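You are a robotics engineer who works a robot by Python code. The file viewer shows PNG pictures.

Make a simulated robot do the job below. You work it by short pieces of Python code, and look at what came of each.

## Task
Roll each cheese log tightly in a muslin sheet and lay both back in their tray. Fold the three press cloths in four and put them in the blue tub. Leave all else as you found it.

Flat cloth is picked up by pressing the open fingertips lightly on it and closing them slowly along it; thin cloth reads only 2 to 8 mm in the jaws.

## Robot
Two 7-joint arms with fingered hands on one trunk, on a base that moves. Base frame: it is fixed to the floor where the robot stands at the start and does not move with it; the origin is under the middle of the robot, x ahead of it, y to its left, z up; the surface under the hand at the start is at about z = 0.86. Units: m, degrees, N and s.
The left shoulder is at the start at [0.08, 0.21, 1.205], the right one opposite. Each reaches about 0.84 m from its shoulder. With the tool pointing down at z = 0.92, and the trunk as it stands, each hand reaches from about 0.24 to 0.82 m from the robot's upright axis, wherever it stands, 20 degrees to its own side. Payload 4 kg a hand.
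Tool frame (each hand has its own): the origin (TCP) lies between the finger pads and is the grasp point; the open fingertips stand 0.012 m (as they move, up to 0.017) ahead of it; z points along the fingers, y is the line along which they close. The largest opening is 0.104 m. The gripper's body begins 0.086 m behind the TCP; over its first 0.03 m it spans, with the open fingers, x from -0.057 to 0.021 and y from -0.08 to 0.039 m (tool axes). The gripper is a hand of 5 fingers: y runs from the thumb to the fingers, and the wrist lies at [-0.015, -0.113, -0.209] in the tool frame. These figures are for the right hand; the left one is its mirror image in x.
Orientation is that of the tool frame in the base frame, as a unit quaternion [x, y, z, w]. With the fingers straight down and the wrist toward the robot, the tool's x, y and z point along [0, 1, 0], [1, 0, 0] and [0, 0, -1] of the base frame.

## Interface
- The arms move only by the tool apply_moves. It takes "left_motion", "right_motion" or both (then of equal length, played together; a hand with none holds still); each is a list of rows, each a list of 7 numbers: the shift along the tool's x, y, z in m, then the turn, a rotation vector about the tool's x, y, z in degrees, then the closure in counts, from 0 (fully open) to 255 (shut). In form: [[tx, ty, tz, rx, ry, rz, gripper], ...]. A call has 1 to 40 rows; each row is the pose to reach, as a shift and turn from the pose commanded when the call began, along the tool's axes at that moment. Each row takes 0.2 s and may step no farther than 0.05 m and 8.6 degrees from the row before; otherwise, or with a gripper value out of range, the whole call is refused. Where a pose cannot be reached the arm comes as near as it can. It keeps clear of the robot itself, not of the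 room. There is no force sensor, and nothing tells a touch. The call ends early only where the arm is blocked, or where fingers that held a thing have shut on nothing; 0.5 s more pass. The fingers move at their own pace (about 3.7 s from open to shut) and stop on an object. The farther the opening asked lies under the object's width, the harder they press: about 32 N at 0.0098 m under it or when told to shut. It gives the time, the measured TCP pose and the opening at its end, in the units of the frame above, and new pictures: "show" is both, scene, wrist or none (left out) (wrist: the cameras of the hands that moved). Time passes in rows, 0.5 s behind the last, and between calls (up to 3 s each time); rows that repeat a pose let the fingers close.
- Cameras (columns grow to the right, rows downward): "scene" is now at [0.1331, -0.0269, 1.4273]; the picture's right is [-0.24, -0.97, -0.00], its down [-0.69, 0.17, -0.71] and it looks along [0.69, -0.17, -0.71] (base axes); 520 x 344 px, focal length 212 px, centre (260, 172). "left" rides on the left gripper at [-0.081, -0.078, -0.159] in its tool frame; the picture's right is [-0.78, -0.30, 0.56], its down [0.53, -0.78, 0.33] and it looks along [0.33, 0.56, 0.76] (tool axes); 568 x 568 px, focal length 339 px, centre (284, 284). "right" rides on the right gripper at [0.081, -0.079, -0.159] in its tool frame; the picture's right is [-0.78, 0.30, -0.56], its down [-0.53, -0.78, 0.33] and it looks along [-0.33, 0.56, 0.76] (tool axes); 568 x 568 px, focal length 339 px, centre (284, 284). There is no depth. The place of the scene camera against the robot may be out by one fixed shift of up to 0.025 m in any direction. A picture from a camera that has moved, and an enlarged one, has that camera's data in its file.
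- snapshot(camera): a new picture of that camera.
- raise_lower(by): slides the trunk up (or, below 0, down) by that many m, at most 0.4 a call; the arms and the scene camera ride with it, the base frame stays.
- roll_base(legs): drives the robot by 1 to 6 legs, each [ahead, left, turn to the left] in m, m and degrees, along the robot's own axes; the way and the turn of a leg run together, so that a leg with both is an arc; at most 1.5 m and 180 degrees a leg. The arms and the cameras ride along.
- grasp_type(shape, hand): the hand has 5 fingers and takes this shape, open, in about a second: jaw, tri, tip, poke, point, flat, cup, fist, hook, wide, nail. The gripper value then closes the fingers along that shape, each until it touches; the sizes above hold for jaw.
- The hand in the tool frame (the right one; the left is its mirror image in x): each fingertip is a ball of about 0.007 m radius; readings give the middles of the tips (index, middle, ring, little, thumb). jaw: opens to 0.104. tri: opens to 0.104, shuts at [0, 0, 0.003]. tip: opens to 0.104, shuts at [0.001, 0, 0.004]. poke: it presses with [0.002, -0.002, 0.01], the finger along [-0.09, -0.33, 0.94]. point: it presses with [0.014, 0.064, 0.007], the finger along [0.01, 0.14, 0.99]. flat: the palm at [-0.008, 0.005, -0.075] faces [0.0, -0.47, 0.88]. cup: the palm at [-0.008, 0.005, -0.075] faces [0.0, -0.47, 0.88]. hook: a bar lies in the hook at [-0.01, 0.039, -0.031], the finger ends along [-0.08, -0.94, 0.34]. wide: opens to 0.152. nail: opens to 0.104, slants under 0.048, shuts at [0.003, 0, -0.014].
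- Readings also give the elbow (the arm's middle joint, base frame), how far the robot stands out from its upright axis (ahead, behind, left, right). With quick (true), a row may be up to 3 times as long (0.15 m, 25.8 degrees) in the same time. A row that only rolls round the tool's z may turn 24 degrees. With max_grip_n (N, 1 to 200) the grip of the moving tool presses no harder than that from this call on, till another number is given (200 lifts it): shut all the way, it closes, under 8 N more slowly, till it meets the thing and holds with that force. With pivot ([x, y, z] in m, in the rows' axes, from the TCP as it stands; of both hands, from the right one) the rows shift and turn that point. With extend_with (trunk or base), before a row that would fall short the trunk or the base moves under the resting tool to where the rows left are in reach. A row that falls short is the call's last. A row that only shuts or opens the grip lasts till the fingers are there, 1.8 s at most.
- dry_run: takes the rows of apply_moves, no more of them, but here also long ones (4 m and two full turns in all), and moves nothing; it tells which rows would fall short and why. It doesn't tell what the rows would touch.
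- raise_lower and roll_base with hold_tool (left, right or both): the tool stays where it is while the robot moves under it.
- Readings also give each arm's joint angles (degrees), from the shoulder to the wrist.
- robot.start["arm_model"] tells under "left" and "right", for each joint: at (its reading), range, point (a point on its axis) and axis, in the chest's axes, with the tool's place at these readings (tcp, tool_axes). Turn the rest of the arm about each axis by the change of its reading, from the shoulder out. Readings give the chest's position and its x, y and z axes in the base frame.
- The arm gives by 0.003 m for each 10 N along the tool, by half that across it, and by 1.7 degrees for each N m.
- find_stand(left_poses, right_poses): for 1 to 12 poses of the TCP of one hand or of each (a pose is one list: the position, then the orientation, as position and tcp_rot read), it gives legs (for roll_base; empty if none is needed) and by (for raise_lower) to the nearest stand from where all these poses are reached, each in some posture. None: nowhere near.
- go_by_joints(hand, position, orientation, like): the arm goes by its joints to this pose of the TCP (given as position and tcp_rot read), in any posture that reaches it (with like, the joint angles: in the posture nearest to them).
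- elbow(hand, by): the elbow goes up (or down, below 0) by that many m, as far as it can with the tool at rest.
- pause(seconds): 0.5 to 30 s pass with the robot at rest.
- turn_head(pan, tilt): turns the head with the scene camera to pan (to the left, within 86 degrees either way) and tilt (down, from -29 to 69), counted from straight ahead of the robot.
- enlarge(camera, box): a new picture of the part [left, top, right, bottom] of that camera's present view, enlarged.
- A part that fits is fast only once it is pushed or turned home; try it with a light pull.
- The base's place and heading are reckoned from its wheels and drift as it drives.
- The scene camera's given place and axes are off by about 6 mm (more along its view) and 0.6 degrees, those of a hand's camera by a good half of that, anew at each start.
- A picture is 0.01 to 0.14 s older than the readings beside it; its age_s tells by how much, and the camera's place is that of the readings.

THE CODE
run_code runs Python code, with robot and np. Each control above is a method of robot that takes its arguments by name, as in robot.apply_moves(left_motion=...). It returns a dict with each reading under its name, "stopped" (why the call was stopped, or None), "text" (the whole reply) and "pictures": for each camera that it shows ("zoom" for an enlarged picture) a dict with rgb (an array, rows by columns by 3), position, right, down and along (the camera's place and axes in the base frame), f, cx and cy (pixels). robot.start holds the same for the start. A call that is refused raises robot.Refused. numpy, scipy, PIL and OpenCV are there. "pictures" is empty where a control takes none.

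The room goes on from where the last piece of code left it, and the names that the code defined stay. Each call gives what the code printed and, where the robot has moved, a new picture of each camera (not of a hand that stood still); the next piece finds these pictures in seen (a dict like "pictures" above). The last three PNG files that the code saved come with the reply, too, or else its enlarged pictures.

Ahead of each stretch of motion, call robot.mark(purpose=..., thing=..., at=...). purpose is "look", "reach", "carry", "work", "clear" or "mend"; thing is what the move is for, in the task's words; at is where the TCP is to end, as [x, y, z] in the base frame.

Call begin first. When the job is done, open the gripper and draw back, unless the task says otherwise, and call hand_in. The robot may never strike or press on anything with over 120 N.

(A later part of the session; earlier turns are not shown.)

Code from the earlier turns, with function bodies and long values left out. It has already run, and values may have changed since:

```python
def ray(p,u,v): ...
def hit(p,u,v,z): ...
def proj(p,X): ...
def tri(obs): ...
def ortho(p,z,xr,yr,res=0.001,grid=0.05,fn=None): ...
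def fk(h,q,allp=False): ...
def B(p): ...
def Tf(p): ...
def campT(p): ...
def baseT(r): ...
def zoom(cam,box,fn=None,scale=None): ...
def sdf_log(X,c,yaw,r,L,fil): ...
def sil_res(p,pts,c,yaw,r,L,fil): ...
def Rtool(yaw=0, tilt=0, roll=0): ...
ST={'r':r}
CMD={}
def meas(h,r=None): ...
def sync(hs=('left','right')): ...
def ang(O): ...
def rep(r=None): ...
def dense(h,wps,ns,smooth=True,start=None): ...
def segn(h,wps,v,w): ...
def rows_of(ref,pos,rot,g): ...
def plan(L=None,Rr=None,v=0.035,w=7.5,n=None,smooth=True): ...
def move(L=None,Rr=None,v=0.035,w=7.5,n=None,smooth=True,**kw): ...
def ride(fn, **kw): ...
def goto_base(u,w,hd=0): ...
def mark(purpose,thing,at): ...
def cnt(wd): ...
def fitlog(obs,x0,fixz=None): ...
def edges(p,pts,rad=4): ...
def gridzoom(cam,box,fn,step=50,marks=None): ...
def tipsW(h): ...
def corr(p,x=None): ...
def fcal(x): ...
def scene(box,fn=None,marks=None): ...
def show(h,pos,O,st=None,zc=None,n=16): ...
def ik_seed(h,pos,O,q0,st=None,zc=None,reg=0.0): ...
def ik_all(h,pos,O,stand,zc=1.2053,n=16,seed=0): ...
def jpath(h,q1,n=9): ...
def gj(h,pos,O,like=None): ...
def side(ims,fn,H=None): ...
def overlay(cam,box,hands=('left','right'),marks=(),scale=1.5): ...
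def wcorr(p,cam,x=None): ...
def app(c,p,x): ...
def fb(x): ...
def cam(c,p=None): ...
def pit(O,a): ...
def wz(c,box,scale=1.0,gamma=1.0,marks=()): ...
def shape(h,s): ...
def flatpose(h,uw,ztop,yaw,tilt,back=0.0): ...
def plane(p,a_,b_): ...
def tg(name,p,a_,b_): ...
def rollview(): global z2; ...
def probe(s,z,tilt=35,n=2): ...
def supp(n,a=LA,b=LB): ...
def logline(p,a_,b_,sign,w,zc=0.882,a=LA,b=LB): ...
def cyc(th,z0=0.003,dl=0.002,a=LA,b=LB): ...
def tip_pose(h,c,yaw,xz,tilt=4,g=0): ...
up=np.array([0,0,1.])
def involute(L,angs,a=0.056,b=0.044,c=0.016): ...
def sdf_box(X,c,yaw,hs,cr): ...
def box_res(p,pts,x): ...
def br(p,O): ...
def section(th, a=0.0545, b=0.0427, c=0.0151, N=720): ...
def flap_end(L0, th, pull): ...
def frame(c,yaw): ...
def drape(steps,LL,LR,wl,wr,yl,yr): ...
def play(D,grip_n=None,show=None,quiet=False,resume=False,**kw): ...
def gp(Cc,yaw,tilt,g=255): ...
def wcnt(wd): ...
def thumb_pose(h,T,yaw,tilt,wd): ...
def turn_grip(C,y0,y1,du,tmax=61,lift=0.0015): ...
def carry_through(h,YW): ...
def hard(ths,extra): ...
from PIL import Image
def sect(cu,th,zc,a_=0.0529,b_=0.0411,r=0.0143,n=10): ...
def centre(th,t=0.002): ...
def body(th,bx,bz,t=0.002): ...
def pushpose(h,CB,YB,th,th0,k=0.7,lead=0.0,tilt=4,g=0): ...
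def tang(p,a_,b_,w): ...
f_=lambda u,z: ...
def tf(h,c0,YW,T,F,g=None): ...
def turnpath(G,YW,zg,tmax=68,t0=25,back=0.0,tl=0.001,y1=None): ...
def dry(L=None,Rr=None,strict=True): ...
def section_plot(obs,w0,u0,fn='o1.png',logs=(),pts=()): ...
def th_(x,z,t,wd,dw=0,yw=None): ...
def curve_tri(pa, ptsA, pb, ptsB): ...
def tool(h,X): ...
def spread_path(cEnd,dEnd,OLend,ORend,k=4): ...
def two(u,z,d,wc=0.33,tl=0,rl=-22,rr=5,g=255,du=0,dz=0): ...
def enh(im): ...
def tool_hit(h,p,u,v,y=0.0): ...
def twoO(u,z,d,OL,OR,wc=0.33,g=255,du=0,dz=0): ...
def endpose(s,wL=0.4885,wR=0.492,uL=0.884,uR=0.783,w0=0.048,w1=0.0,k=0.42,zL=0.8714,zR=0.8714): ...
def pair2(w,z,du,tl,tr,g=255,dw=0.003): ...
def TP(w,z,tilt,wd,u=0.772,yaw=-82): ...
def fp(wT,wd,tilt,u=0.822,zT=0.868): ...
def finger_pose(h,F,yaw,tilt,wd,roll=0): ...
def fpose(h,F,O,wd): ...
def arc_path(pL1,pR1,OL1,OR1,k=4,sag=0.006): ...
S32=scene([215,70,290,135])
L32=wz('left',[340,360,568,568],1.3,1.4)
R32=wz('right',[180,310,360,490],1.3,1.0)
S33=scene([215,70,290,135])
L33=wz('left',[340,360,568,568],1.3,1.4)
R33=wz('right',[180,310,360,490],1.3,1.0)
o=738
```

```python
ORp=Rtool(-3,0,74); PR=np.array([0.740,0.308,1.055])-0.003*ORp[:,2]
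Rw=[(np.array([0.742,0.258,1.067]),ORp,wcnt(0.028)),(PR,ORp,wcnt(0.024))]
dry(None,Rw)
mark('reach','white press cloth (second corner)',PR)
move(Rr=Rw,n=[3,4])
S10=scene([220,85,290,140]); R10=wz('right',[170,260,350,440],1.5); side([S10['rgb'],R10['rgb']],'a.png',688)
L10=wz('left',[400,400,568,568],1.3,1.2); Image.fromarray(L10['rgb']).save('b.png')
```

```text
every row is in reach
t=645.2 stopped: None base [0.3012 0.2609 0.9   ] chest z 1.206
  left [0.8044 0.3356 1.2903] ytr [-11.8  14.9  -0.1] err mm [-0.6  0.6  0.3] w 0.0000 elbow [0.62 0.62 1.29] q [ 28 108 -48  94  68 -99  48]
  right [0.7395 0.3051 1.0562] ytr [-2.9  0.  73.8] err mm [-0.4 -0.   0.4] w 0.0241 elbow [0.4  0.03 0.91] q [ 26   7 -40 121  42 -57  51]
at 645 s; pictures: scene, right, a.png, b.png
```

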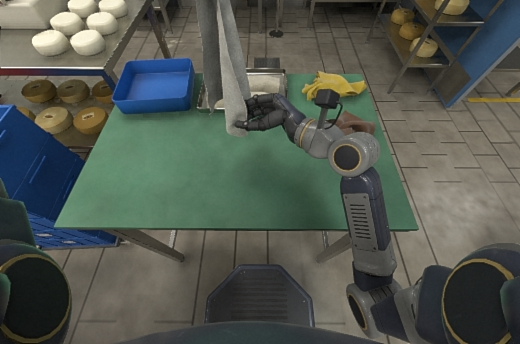

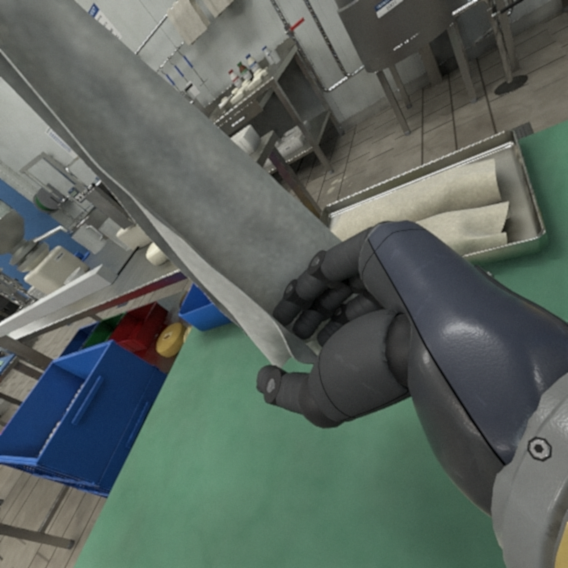

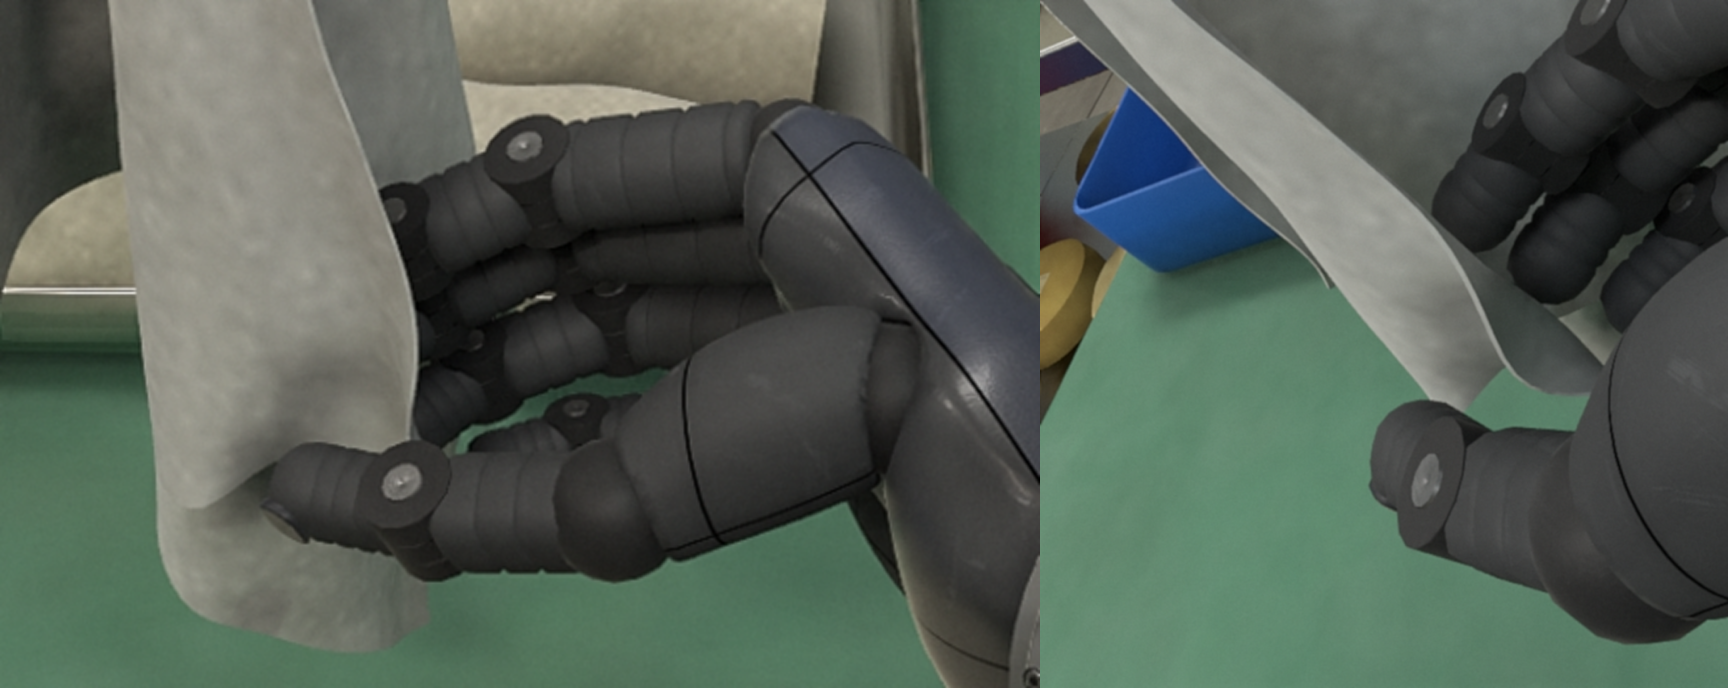

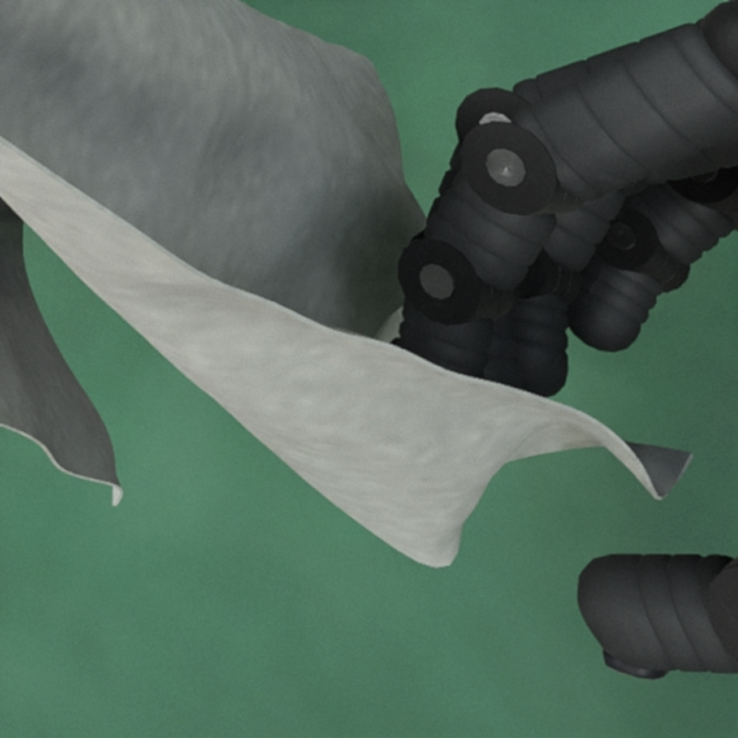

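```python
def shut(h,gn=16):
    a={'L' if h=='left' else 'Rr':[(CMD[h][0],CMD[h][1],255)]}
    move(n=[1],grip_n=gn,quiet=True,**a)
    if ST['r'][h+'_width']>0.004: move(n=[1],quiet=True,**a)
    print('width',ST['r'][h+'_width'],ST['r'][h+'_fingertips'])
shut('right')
Lw,Rw=spread_path([0.80,0.33,1.175],0.244,Rtool(0,0,-18),Rtool(0,0,18)); dry(Lw,Rw)
mark('work','white press cloth (spread)',Lw[-1][0])
move(Lw,Rw,n=[4,4,4,4])
S11=scene([130,0,370,180],'a.png')
```

```text
width 0.0 [[0.007, 0.0048, 0.005], [-0.0108, 0.0004, 0.0035], [-0.028, -0.0007, 0.0008], [-0.042, 0.002, -0.0124], [0.0013, -0.0045, 0.0043]]
every row is in reach
t=651.1 stopped: None base [0.3012 0.2609 0.9   ] chest z 1.206
  left [0.7994 0.453  1.1751] ytr [  0.3  -0.1 -18.3] err mm [-0.6  1.   0.1] w 0.0000 elbow [0.56 0.7  1.15] q [ 48  83 -44 101  73 -99  47]
  right [0.8004 0.2087 1.1749] ytr [ 0.2 -0.  18.1] err mm [ 0.4  0.7 -0.1] w 0.0000 elbow [ 0.65 -0.08  1.15] q [  23   82  -44  101   58 -106   63]
at 651 s; pictures: scene, right, left, a.png
```

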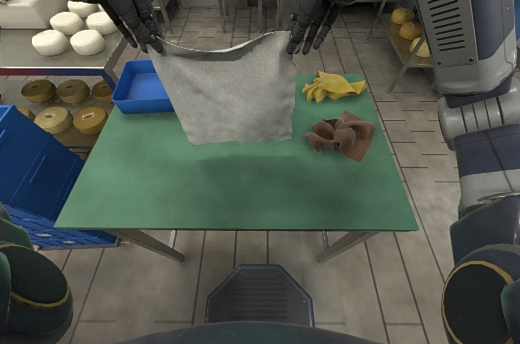

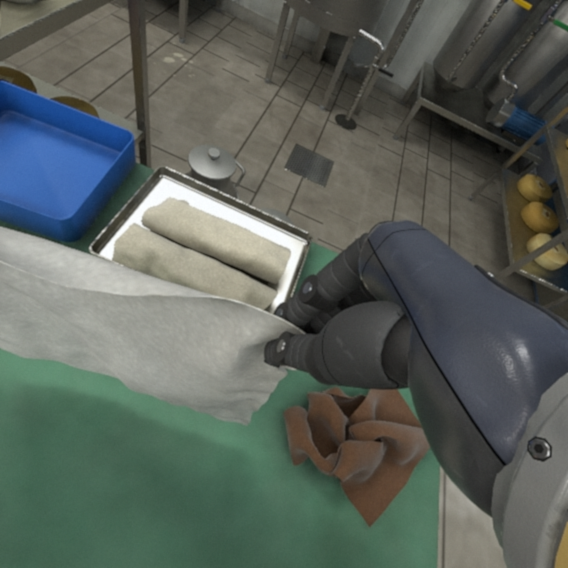

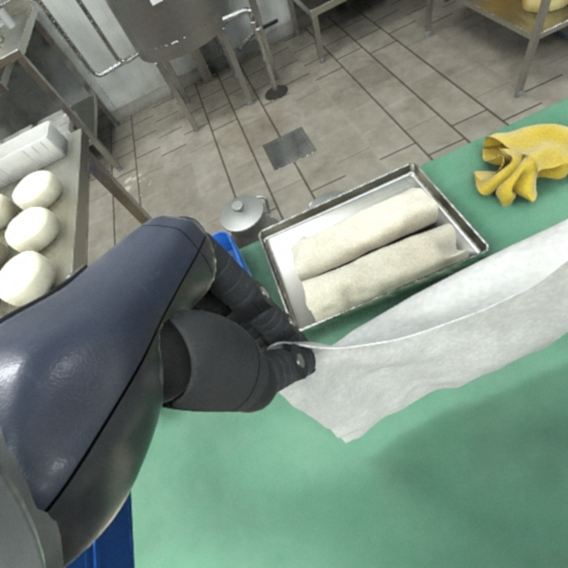

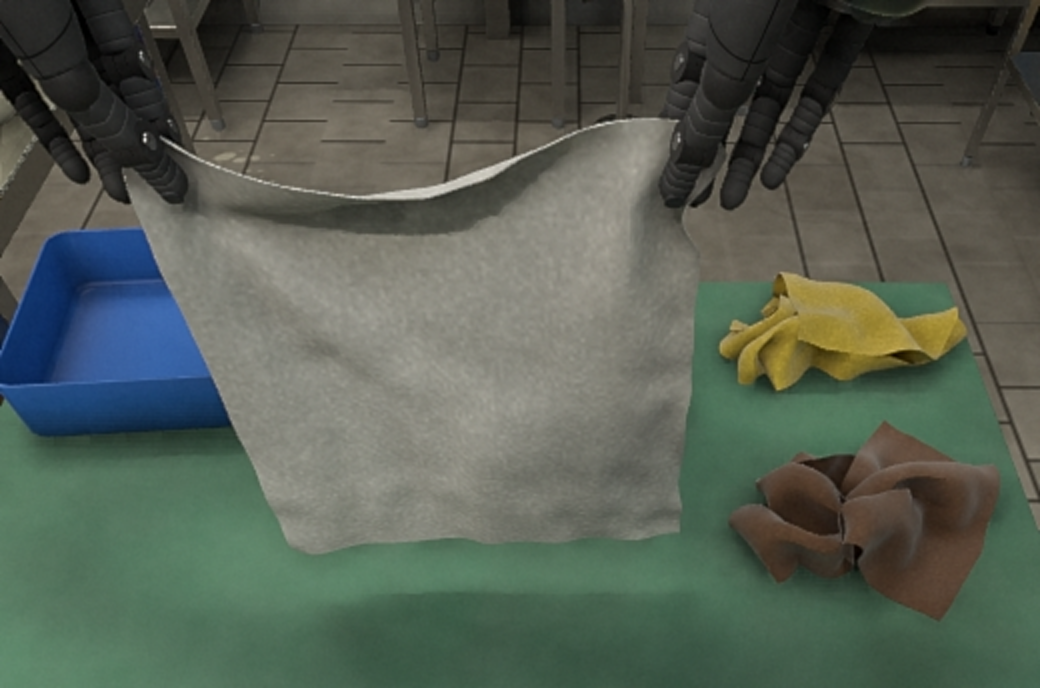

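```python
def std(u,z,d,tl,wc=0.33,du=0,dz=0,g=255,rl=18): return twoO(u,z,d,Rtool(0,tl,-rl),Rtool(0,tl,rl),wc=wc,du=du,dz=dz,g=g)
def lay(d,wc=0.33,u0=0.893):
    W=[std(u0-0.027,1.165,d-0.004,-2,wc),std(u0,1.138,d,-5,wc),std(u0-0.057,1.105,d,-3,wc),std(u0-0.127,1.05,d,0,wc),std(u0-0.182,1.0,d,2,wc),std(u0-0.213,0.968,d,2,wc)]
    Lw=[a for a,b in W];Rw=[b for a,b in W]; dry(Lw,Rw); return Lw,Rw
Lw,Rw=lay(0.258)
mark('work','white press cloth (lay and fold)',Lw[-1][0])
move(Lw,Rw,n=[4,3,4,4,3,3])
S12=scene([150,80,350,220],'a.png')
```

```text
every row is in reach
t=657.1 stopped: None base [0.3012 0.2609 0.9   ] chest z 1.206
  left [0.6788 0.4588 0.9685] ytr [  0.1   1.9 -18. ] err mm [-1.2 -0.2  0.5] w 0.0000 elbow [0.36 0.65 0.96] q [ 89  37 -82 134  46 -86  31]
  right [0.6793 0.201  0.9682] ytr [ 0.2  2.3 18.1] err mm [-0.7 -0.   0.2] w 0.0000 elbow [ 0.51 -0.12  0.99] q [ 50  45 -88 135  23 -92  71]
at 657 s; pictures: scene, right, left, a.png
```

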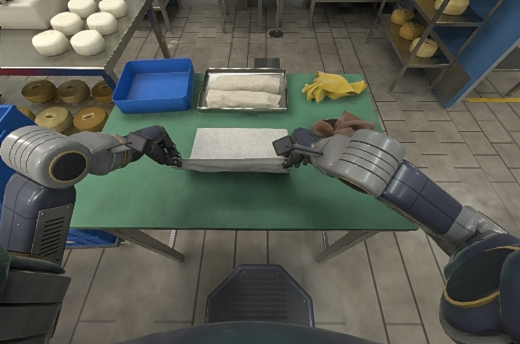

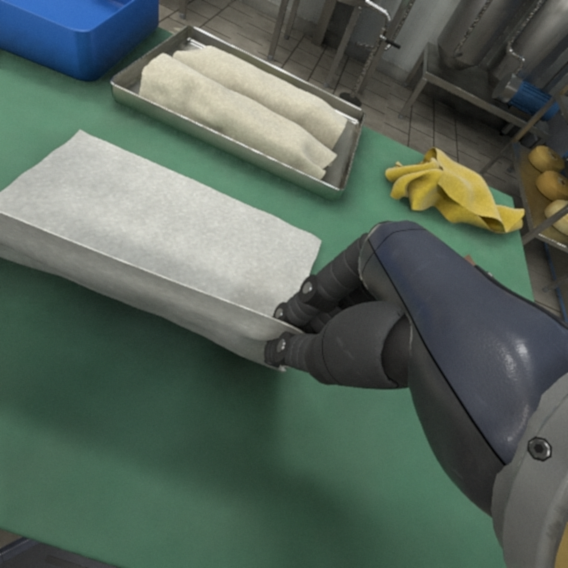

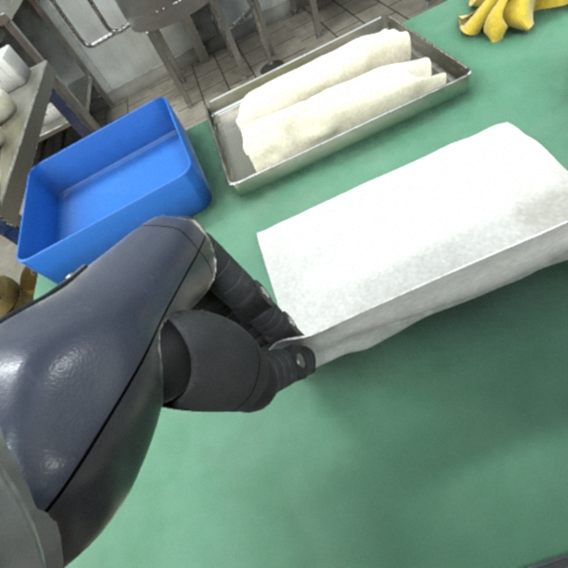

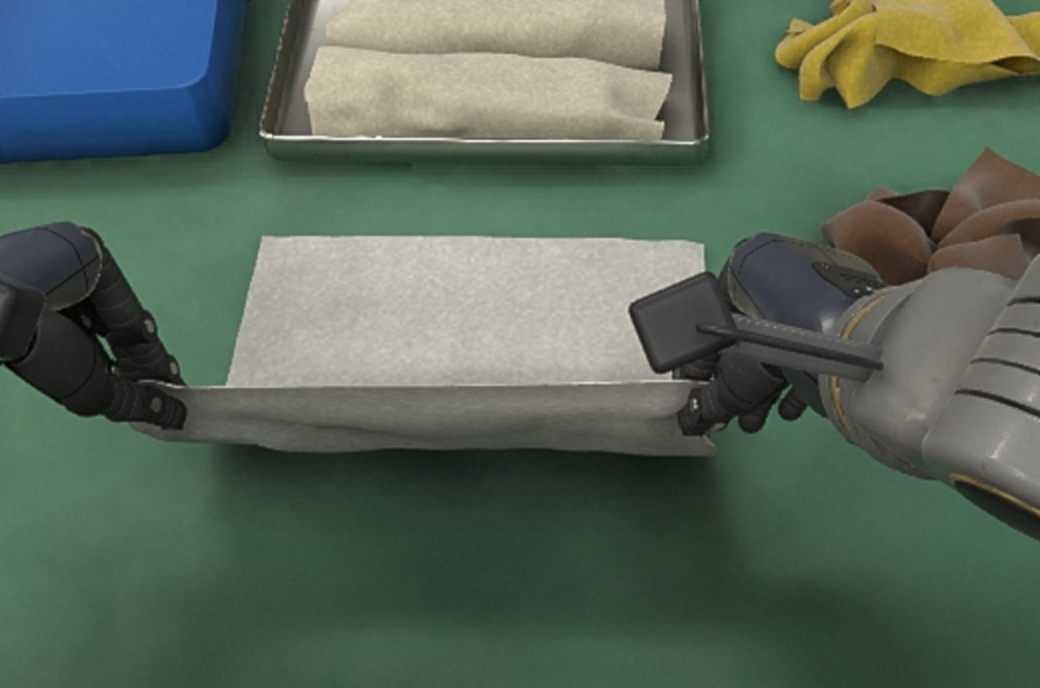

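```python
pr=cam('right'); pl=cam('left')
FL=tri([(S12,262,236),(pr,79,130),(pl,257,233)]); FR=tri([(S12,704,244),(pr,321,241)]); print(FL,FR)
print(hit(S12,228,384,0.862),hit(S12,480,237,0.862))
print('top edge',curve_tri(S12,[(220,387),(350,387),(500,385)],pl,[(305,337),(400,296),(500,254),(568,224)]))
```

```text
(array([0.8776, 0.4725, 0.8618]), [array([-0.4,  2.5]), array([ 0.9, -1.2]), array([-0.1, -0.2])]) (array([0.8933, 0.1756, 0.8441]), [array([-0.7, -0.2]), array([0.3, 0.2])])
[0.7613 0.4742 0.862 ] [0.8812 0.3271 0.862 ]
(220, 387) [0.6661 0.4208 1.0037] err 0.1 [360. 313.]
(350, 387) [0.6662 0.3624 1.0051] err 0.1 [493. 257.]
(500, 385) [0.6898 0.2993 0.9667] err 13.0 [568. 224.]
top edge [array([0.6661, 0.4208, 1.0037]), array([0.6662, 0.3624, 1.0051]), array([0.6898, 0.2993, 0.9667])]
at 657 s; pictures: none, as the robot has not moved
```

```python
def fold1(uF,d,wc,du=0,inset=0.019):
    ue=uF-inset
    W=[std(ue-0.152,0.977,d,-5,wc,du*0.3),std(ue-0.098,0.967,d,-13,wc,du*0.6),std(ue-0.038,0.928,d,-20,wc,du,rl=16),std(ue,0.884,d,-22,wc,du,rl=15)]
    Lw=[a for a,b in W];Rw=[b for a,b in W]; dry(Lw,Rw); return Lw,Rw
Lw,Rw=fold1(0.879,0.257,0.327)
mark('work','white press cloth (first fold)',Lw[-1][0])
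move(Lw,Rw,n=[3,4,4,4])
S13=scene([150,80,350,220],'a.png')
```

```text
every row is in reach
t=660.9 stopped: None base [0.3012 0.2609 1.    ] chest z 1.206
  left [0.8599 0.4557 0.8841] ytr [  0.  -22.3 -15.4] err mm [-0.1  0.2  0.1] w 0.0000 elbow [0.56 0.65 1.05] q [ 39  60 -66  70  62 -80  22]
  right [0.8606 0.1985 0.8839] ytr [  0.3 -21.9  15.2] err mm [ 0.6 -0.  -0.1] w 0.0000 elbow [ 0.61 -0.07  1.05] q [ 25  59 -66  72  55 -79  39]
at 661 s; pictures: scene, right, left, a.png
```

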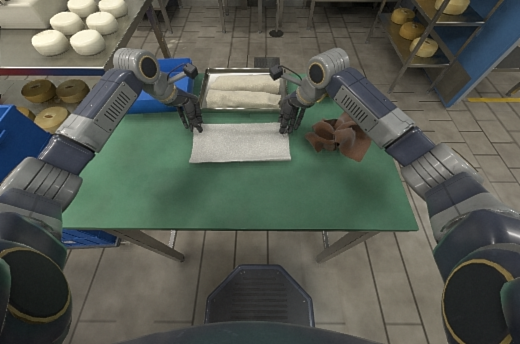

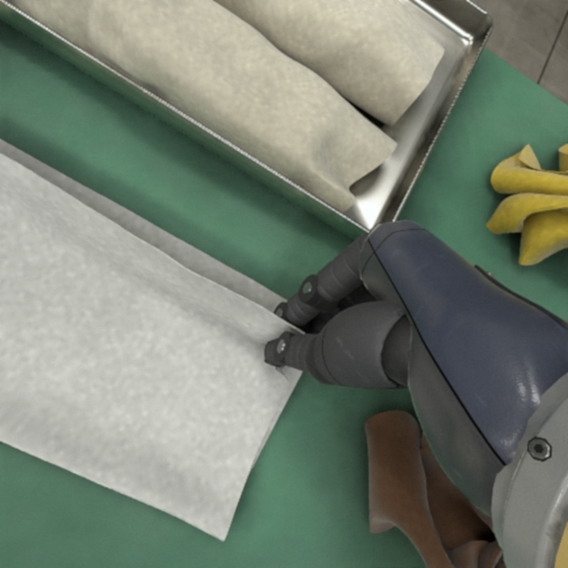

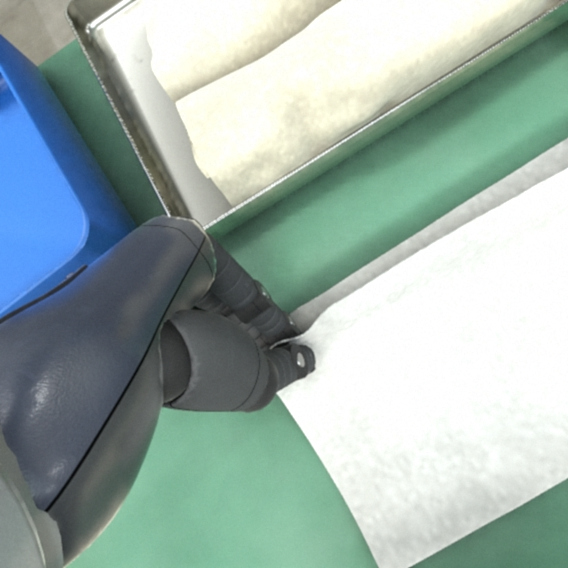

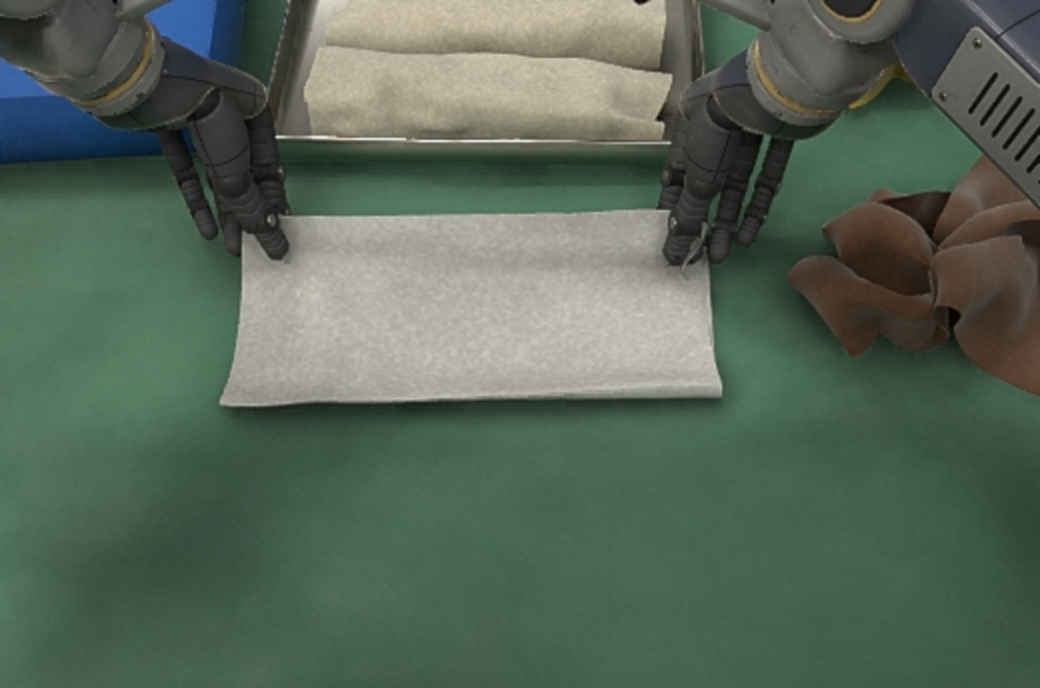

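```python
pl=cam('left'); pr=cam('right')
print('bottom edge',hit(pl,330,289,0.862),hit(pl,500,180,0.862),hit(pr,50,167,0.862),hit(pr,250,280,0.862))
print('top edge'); curve_tri(S13,[(330,216),(400,216),(500,214)],pl,[(310,328),(340,300),(400,262),(450,233),(500,207),(568,171)])
curve_tri(S13,[(400,216),(500,214),(600,211)],pr,[(0,153),(60,190),(130,232),(190,270),(270,312)])
print('fold',hit(S13,221,405,0.866),hit(S13,470,402,0.866),hit(S13,722,396,0.866),hit(pr,224,541,0.866))
```

```text
bottom edge [0.8808 0.4209 0.862 ] [0.8859 0.3025 0.862 ] [0.8828 0.374  0.862 ] [0.8871 0.2353 0.862 ]
top edge
(330, 216) [0.8686 0.419  0.8949] err 0.4 [342. 299.]
(400, 216) [0.87   0.3749 0.8941] err 0.2 [417. 252.]
(500, 214) [0.8673 0.311  0.9001] err 0.0 [544. 184.]
(400, 216) [0.8698 0.3748 0.8945] err 0.3 [  1. 154.]
(500, 214) [0.8689 0.3112 0.8984] err 0.0 [110. 220.]
(600, 211) [0.8681 0.2485 0.9031] err 0.4 [216. 284.]
fold [0.7447 0.474  0.866 ] [0.7491 0.3253 0.866 ] [0.7558 0.174  0.866 ] [0.753  0.1724 0.866 ]
at 661 s; pictures: none, as the robot has not moved
```

```python
def release1(uL2,uR2,w2):
    pL,OL=CMD['left']; pR,OR=CMD['right']; g1=wcnt(0.024); g2=wcnt(0.048)
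    Lw=[(pL+[0.001,0.001,-0.001],OL,g1),(pL+[0.013,0.002,0.024],Rtool(-5,-18,-12),g1),(pL+[0.0,0.0,0.07],Rtool(-45,-6,-5),g2),(np.array([uL2,w2,0.92]),Rtool(-92,1,3),g2)]
    Rw=[(pR+[0.001,-0.001,-0.001],OR,g1),(pR+[0.013,-0.004,0.024],Rtool(5,-18,12),g1),(np.array([pR[0]-0.05,0.30,0.95]),Rtool(45,-6,0),g2),(np.array([uR2,w2,0.92]),Rtool(88,1,-6),g2)]
    dry(Lw,Rw); return Lw,Rw
Lw,Rw=release1(0.860,0.762,0.446)
mark('clear','white press cloth',Lw[1][0])
move(Lw[:2],Rw[:2],n=[6,3],quiet=True)
mark('reach','white press cloth (left end)',Lw[-1][0])
move(Lw[2:],Rw[2:],n=[6,7])
S14=scene([160,90,320,196],'a.png')
L14=wz('left',[260,290,500,470],1.6,2.0); R14=wz('right',[190,280,350,440],1.4,1.3); side([L14['rgb'],R14['rgb']],'b.png',800)
```

```text
every row is in reach
t=668.8 stopped: None base [0.3012 0.2609 1.    ] chest z 1.206
  left [0.8592 0.4469 0.9198] ytr [-92.    1.1   3. ] err mm [-0.8  0.9 -0.2] w 0.0464 elbow [0.58 0.64 1.07] q [ 36  64 -60  59  89 -89 -78]
  right [0.7616 0.4457 0.9196] ytr [88.  1. -6.] err mm [-0.4 -0.3 -0.4] w 0.0478 elbow [0.65 0.05 1.08] q [ -2  66 -71  71  69 -61 -24]
at 669 s; pictures: scene, right, left, a.png, b.png
```

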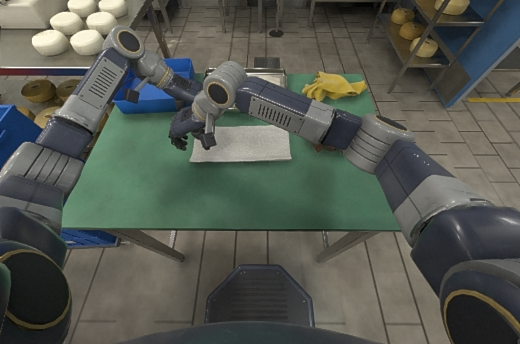

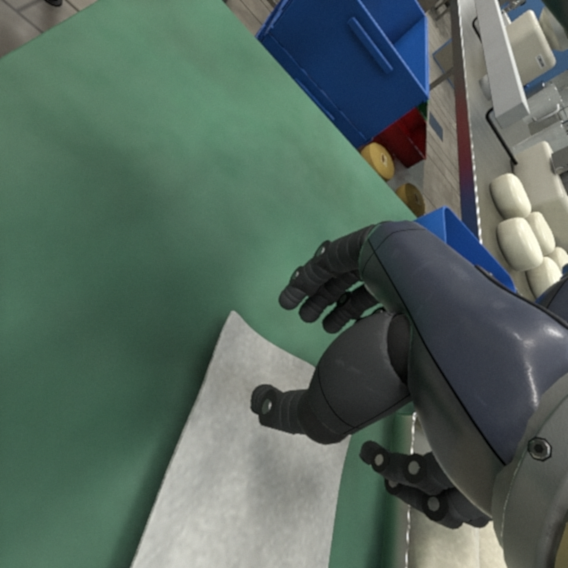

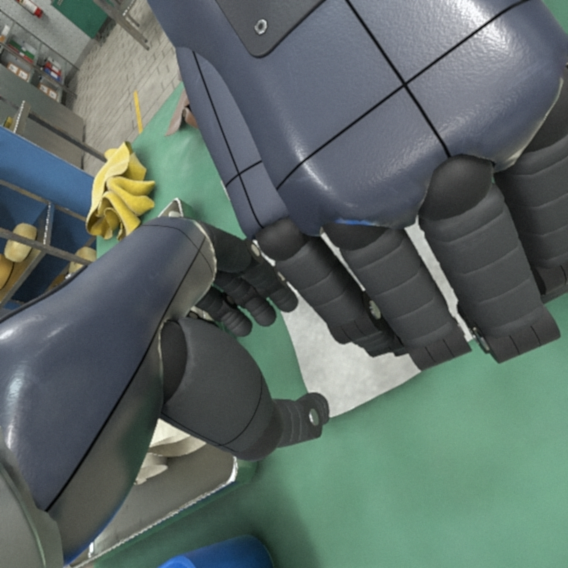

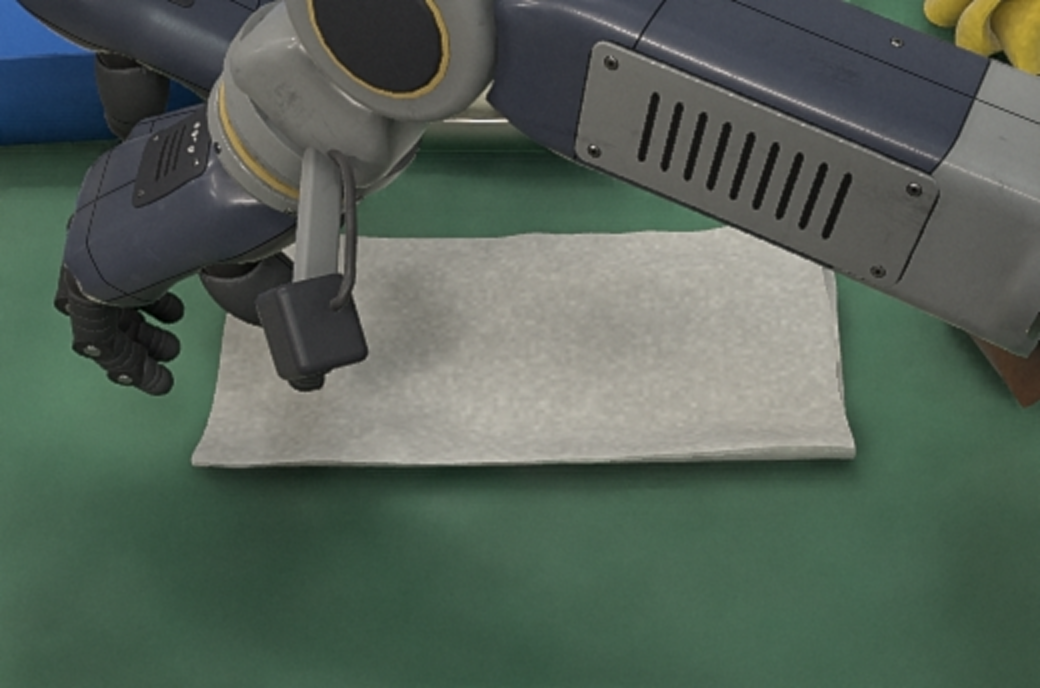

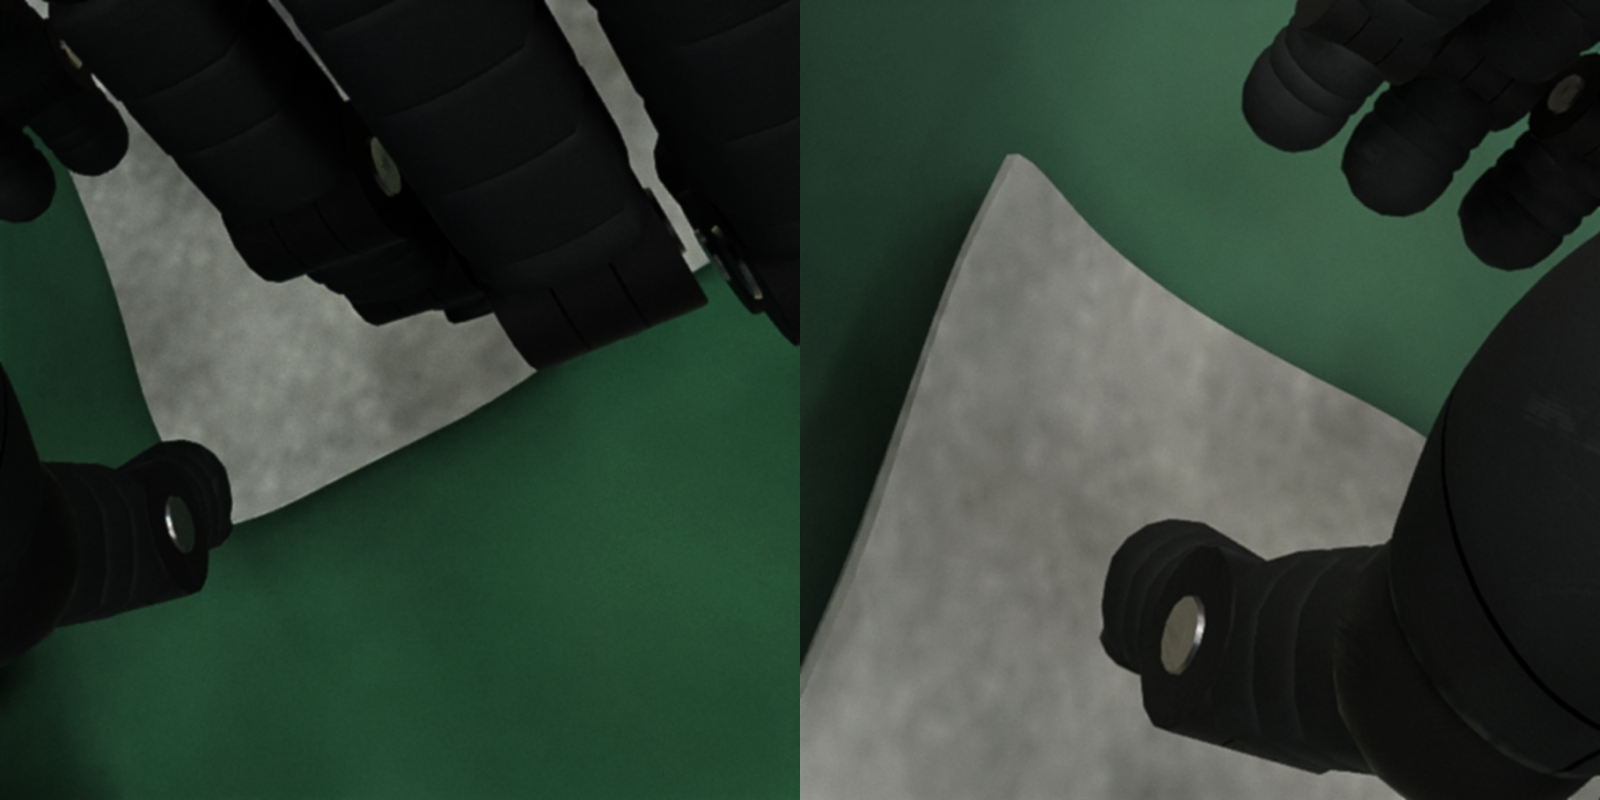

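```python
kR=R14['rgb'].shape[0]/800; kL=L14['rgb'].shape[0]/800
print('corner',tri([(R14,(1012-800)*kR,155*kR),(S14,192,463)]))
print('left edge'); curve_tri(S14,[(203,435),(212,405),(218,370),(224,330)],R14,[((x-800)*kR,y*kR) for x,y in [(1018,153),(1060,200),(1110,250),(1180,300),(1260,347),(1340,390),(1425,435)]])
print('spine'); curve_tri(S14,[(260,465),(350,463),(450,464)],cam('right'),[(233,311),(212,365),(190,425),(165,485),(132,568)])
for uv in [(235,523),(330,478),(440,425),(535,370),(700,268),(160,440),(120,310),(75,180)]: print(uv,hit(L14,uv[0]*kL,uv[1]*kL,0.863))
print([hit(S14,*uv,0.863) for uv in [(835,280),(842,400),(400,238),(650,231)]])
```

```text
corner (array([0.7419, 0.4703, 0.8767]), [array([-1.4,  0.5]), array([-0.3, -0.4])])
left edge
(203, 435) [0.7594 0.4695 0.8728] err 0.3 [289. 230.]
(212, 405) [0.7776 0.4692 0.8704] err 0.4 [374. 296.]
(218, 370) [0.7968 0.4694 0.8714] err 0.4 [473. 353.]
(224, 330) [0.8172 0.4689 0.8756] err 0.1 [584. 413.]
spine
(260, 465) [0.7477 0.4434 0.8665] err 0.4 [217. 353.]
(350, 463) [0.7498 0.4028 0.866 ] err 0.0 [193. 416.]
(450, 464) [0.7499 0.3573 0.866 ] err 0.0 [157. 504.]
(235, 523) [0.8815 0.4725 0.863 ]
(330, 478) [0.8596 0.4737 0.863 ]
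(440, 425) [0.8362 0.4748 0.863 ]
(535, 370) [0.8167 0.4744 0.863 ]
(700, 268) [0.7851 0.4728 0.863 ]
(160, 440) [0.8906 0.4509 0.863 ]
(120, 310) [0.8886 0.4211 0.863 ]
(75, 180) [0.8876 0.3859 0.863 ]
[array([0.8632, 0.1761, 0.863 ]), array([0.7905, 0.1766, 0.863 ]), array([0.8869, 0.3948, 0.863 ]), array([0.8937, 0.2684, 0.863 ])]
at 669 s; pictures: none, as the robot has not moved
```

```python
EP=dict(wL=0.4785,wR=0.477,uL=0.866,uR=0.767,w0=0.046)
a,b=endpose(0,**EP)
Lw=[(a[0]+up*0.014,a[1],a[2]),a]; Rw=[(b[0]+up*0.014,b[1],b[2]),b]
a,b=endpose(0.55,**EP); Lw.append(a); Rw.append(b)
dry(Lw,Rw)
move(Lw,Rw,n=[3,3,8],grip_n=8,smooth=False)
L15=wz('left',[230,270,430,470],1.4,1.0); R15=wz('right',[170,250,370,450],1.4,1.0); side([L15['rgb'],R15['rgb']],'a.png')
print(np.round(tipsW('left'),4),np.round(tipsW('right'),4))
```

```text
every row is in reach
t=672.0 stopped: None base [0.3012 0.2609 1.    ] chest z 1.206
  left [0.8656 0.4372 0.8719] ytr [-91.9   2.4   1.9] err mm [-0.4  0.3  0.5] w 0.0179 elbow [0.58 0.63 1.05] q [ 32  62 -61  52  89 -85 -83]
  right [0.7666 0.4356 0.872 ] ytr [88.  -0.6 -4.1] err mm [-0.4 -0.7  0.6] w 0.0185 elbow [0.65 0.05 1.06] q [ -2  62 -73  66  70 -58 -28]
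[[0.8592 0.4226 0.8688]
 [0.8758 0.421  0.8685]
 [0.8916 0.4229 0.8735]
 [0.9072 0.4214 0.8853]
 [0.8667 0.4481 0.8692]] [[0.7614 0.45   0.8684]
 [0.7786 0.4518 0.8683]
 [0.7948 0.4477 0.8743]
 [0.809  0.4482 0.887 ]
 [0.7651 0.4246 0.8716]]
at 672 s; pictures: scene, right, left, a.png
```

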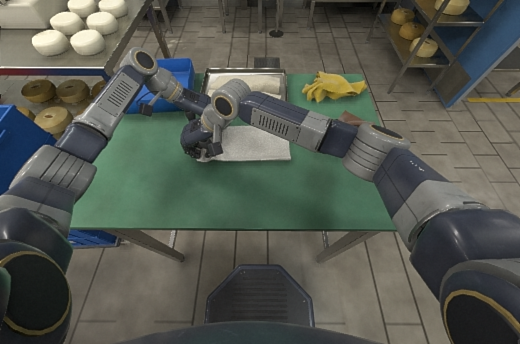

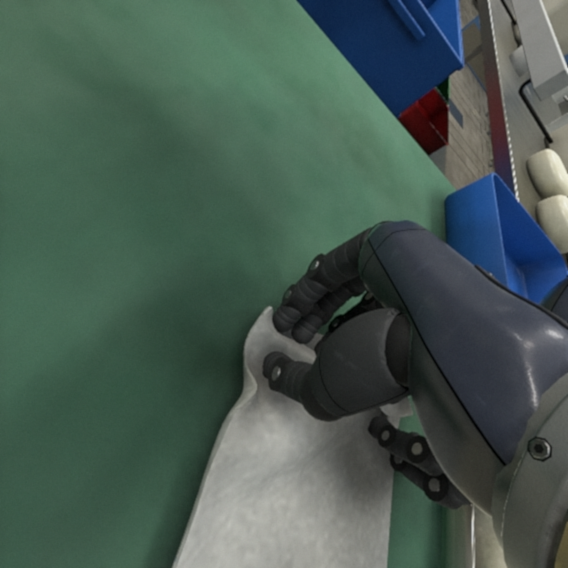

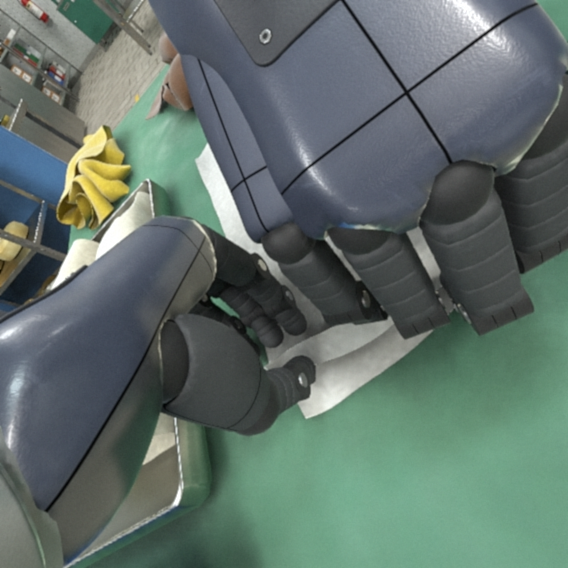

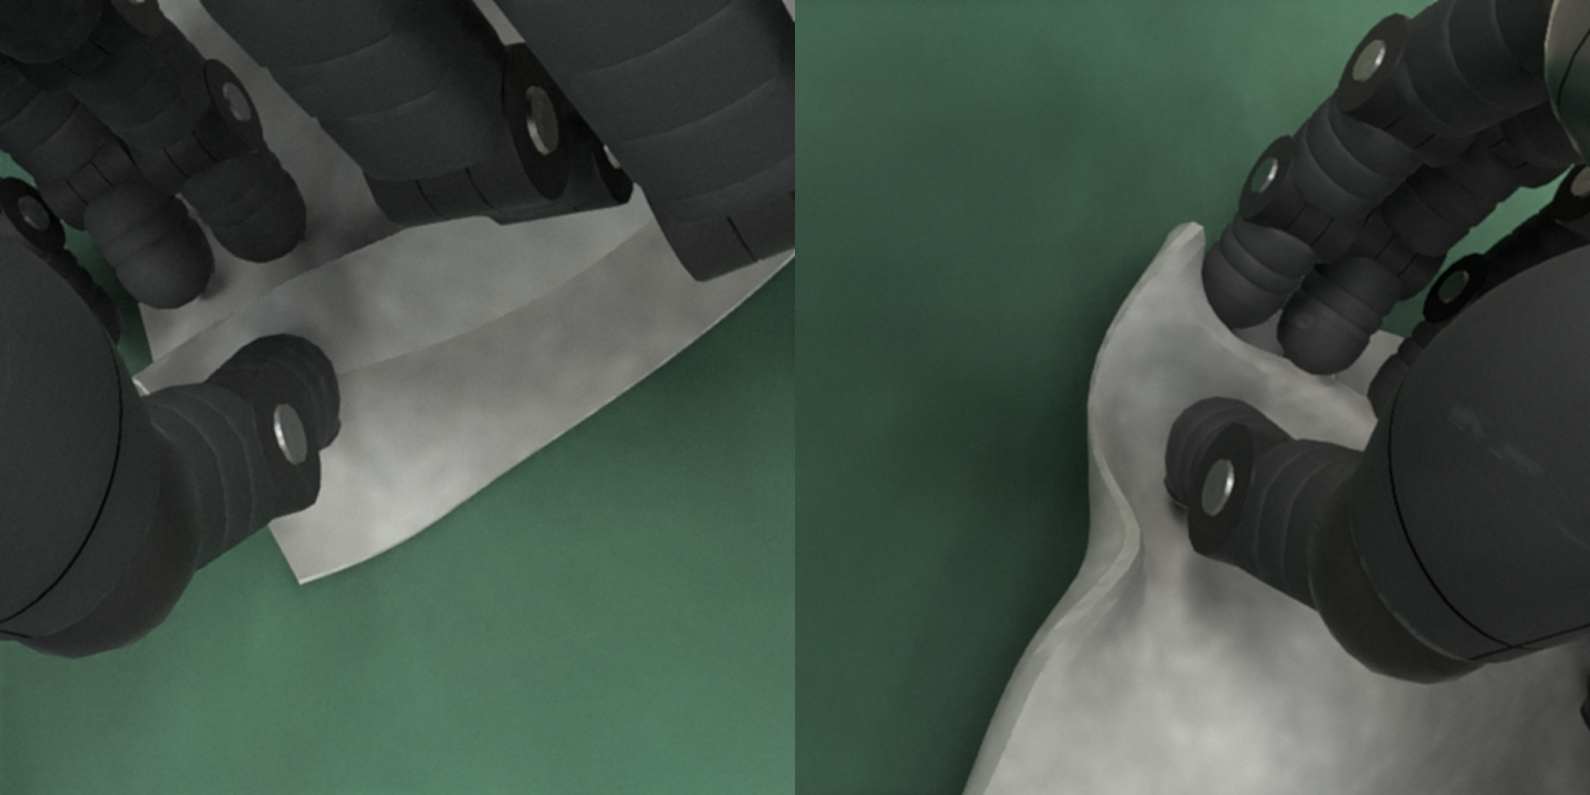

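```python
def LF(wF,zF,tilt,wd,u=0.860): return fpose('left',[u,wF,zF],Rtool(-92,tilt,2),wd)
Lw=[LF(0.4225,0.8695,-9,0.019),LF(0.4225,0.8695,-6,0.045)]
mark('mend','white press cloth (lower layer missed)',Lw[-1][0])
move(Lw,n=[2,6],smooth=False)
L15=wz('left',[230,270,430,470],1.4,1.0); Image.fromarray(L15['rgb']).save('a.png'); print(np.round(tipsW('left'),4))
```

```text
t=674.1 stopped: None base [0.3012 0.2609 0.9   ] chest z 1.206
  left [0.8661 0.4517 0.8774] ytr [-91.8  -5.9   2. ] err mm [-0.6  0.5  0.6] w 0.0439 elbow [0.59 0.63 1.07] q [ 32  64 -64  55  84 -85 -78]
  right [0.7667 0.4361 0.8726] ytr [88.  -0.5 -4. ] err mm [-0.3 -0.2  1.2] w 0.0165 elbow [0.65 0.05 1.06] q [ -2  62 -73  66  70 -58 -28]
[[0.8589 0.4239 0.8703]
 [0.8763 0.4216 0.8703]
 [0.8927 0.422  0.8752]
 [0.907  0.4181 0.8872]
 [0.8672 0.4817 0.8783]]
at 674 s; pictures: scene, left, a.png
```

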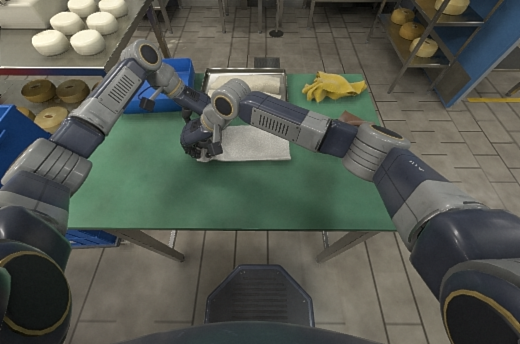

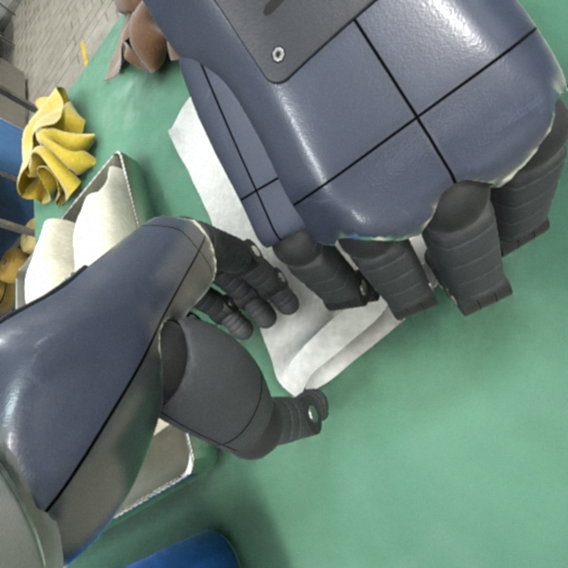

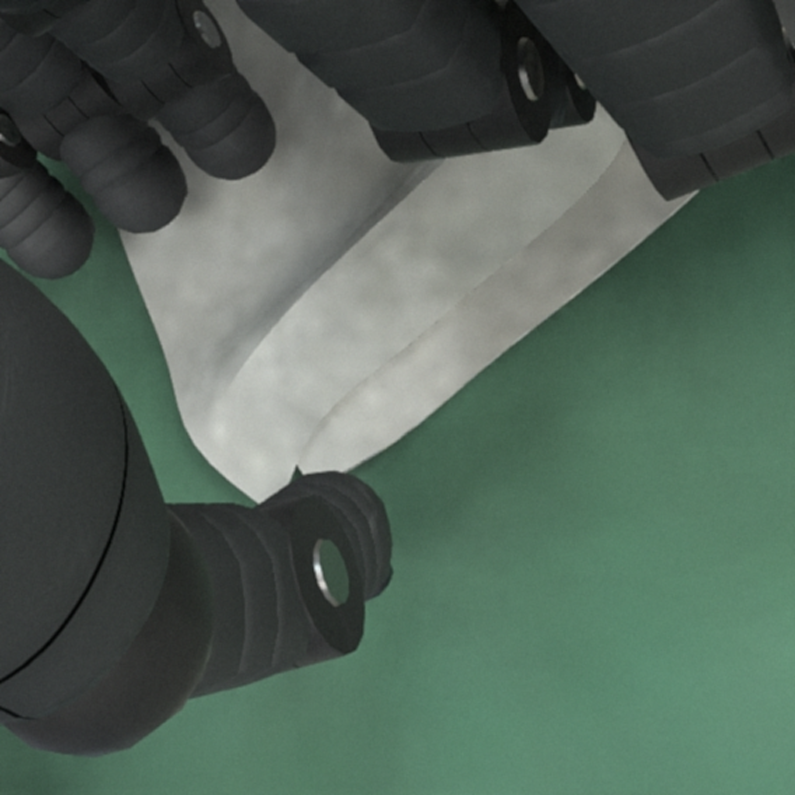

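```python
for uv in [(350,470),(430,415),(520,340)]: print('bottom',hit(L15,*uv,0.862))
for uv in [(300,465),(340,405),(420,335)]: print('top',hit(L15,*uv,0.864))
eb=hit(L15,400,438,0.862); print(eb)
def TL(wT,zT,tilt,wd,u=0.864): return thumb_pose('left',[u,wT,zT],-92,tilt,wd)
wT=eb[1]+0.001
Lw=[TL(wT+0.001,0.872,0,0.044),TL(wT,0.8668,4,0.043),TL(wT-0.023,0.8668,6,0.018)]
dry(Lw)
move(Lw,n=[2,2,8],grip_n=8,smooth=False)
L15=wz('left',[230,270,430,470],1.4,1.0); Image.fromarray(L15['rgb']).save('a.png'); print(np.round(tipsW('left'),4))
```

```text
bottom [0.869  0.4729 0.862 ]
bottom [0.8546 0.4719 0.862 ]
bottom [0.8385 0.4694 0.862 ]
top [0.8748 0.4693 0.864 ]
top [0.8653 0.4649 0.864 ]
top [0.85   0.4624 0.864 ]
[0.8601 0.4725 0.862 ]
every row is in reach
t=677.0 stopped: None base [0.3012 0.2609 0.9   ] chest z 1.206
  left [0.8629 0.4361 0.8718] ytr [-91.8   5.7  -0.1] err mm [-0.6  1.1  0.3] w 0.0170 elbow [0.59 0.63 1.05] q [ 32  61 -60  49  92 -86 -85]
  right [0.7666 0.4361 0.8726] ytr [88.  -0.5 -4. ] err mm [-0.4 -0.3  1.2] w 0.0167 elbow [0.65 0.05 1.06] q [ -2  62 -73  66  70 -58 -28]
[[0.8565 0.4244 0.8701]
 [0.8735 0.4206 0.8696]
 [0.8888 0.4227 0.8728]
 [0.9042 0.4219 0.8848]
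 [0.8619 0.4435 0.8702]]
at 677 s; pictures: scene, left, a.png
```

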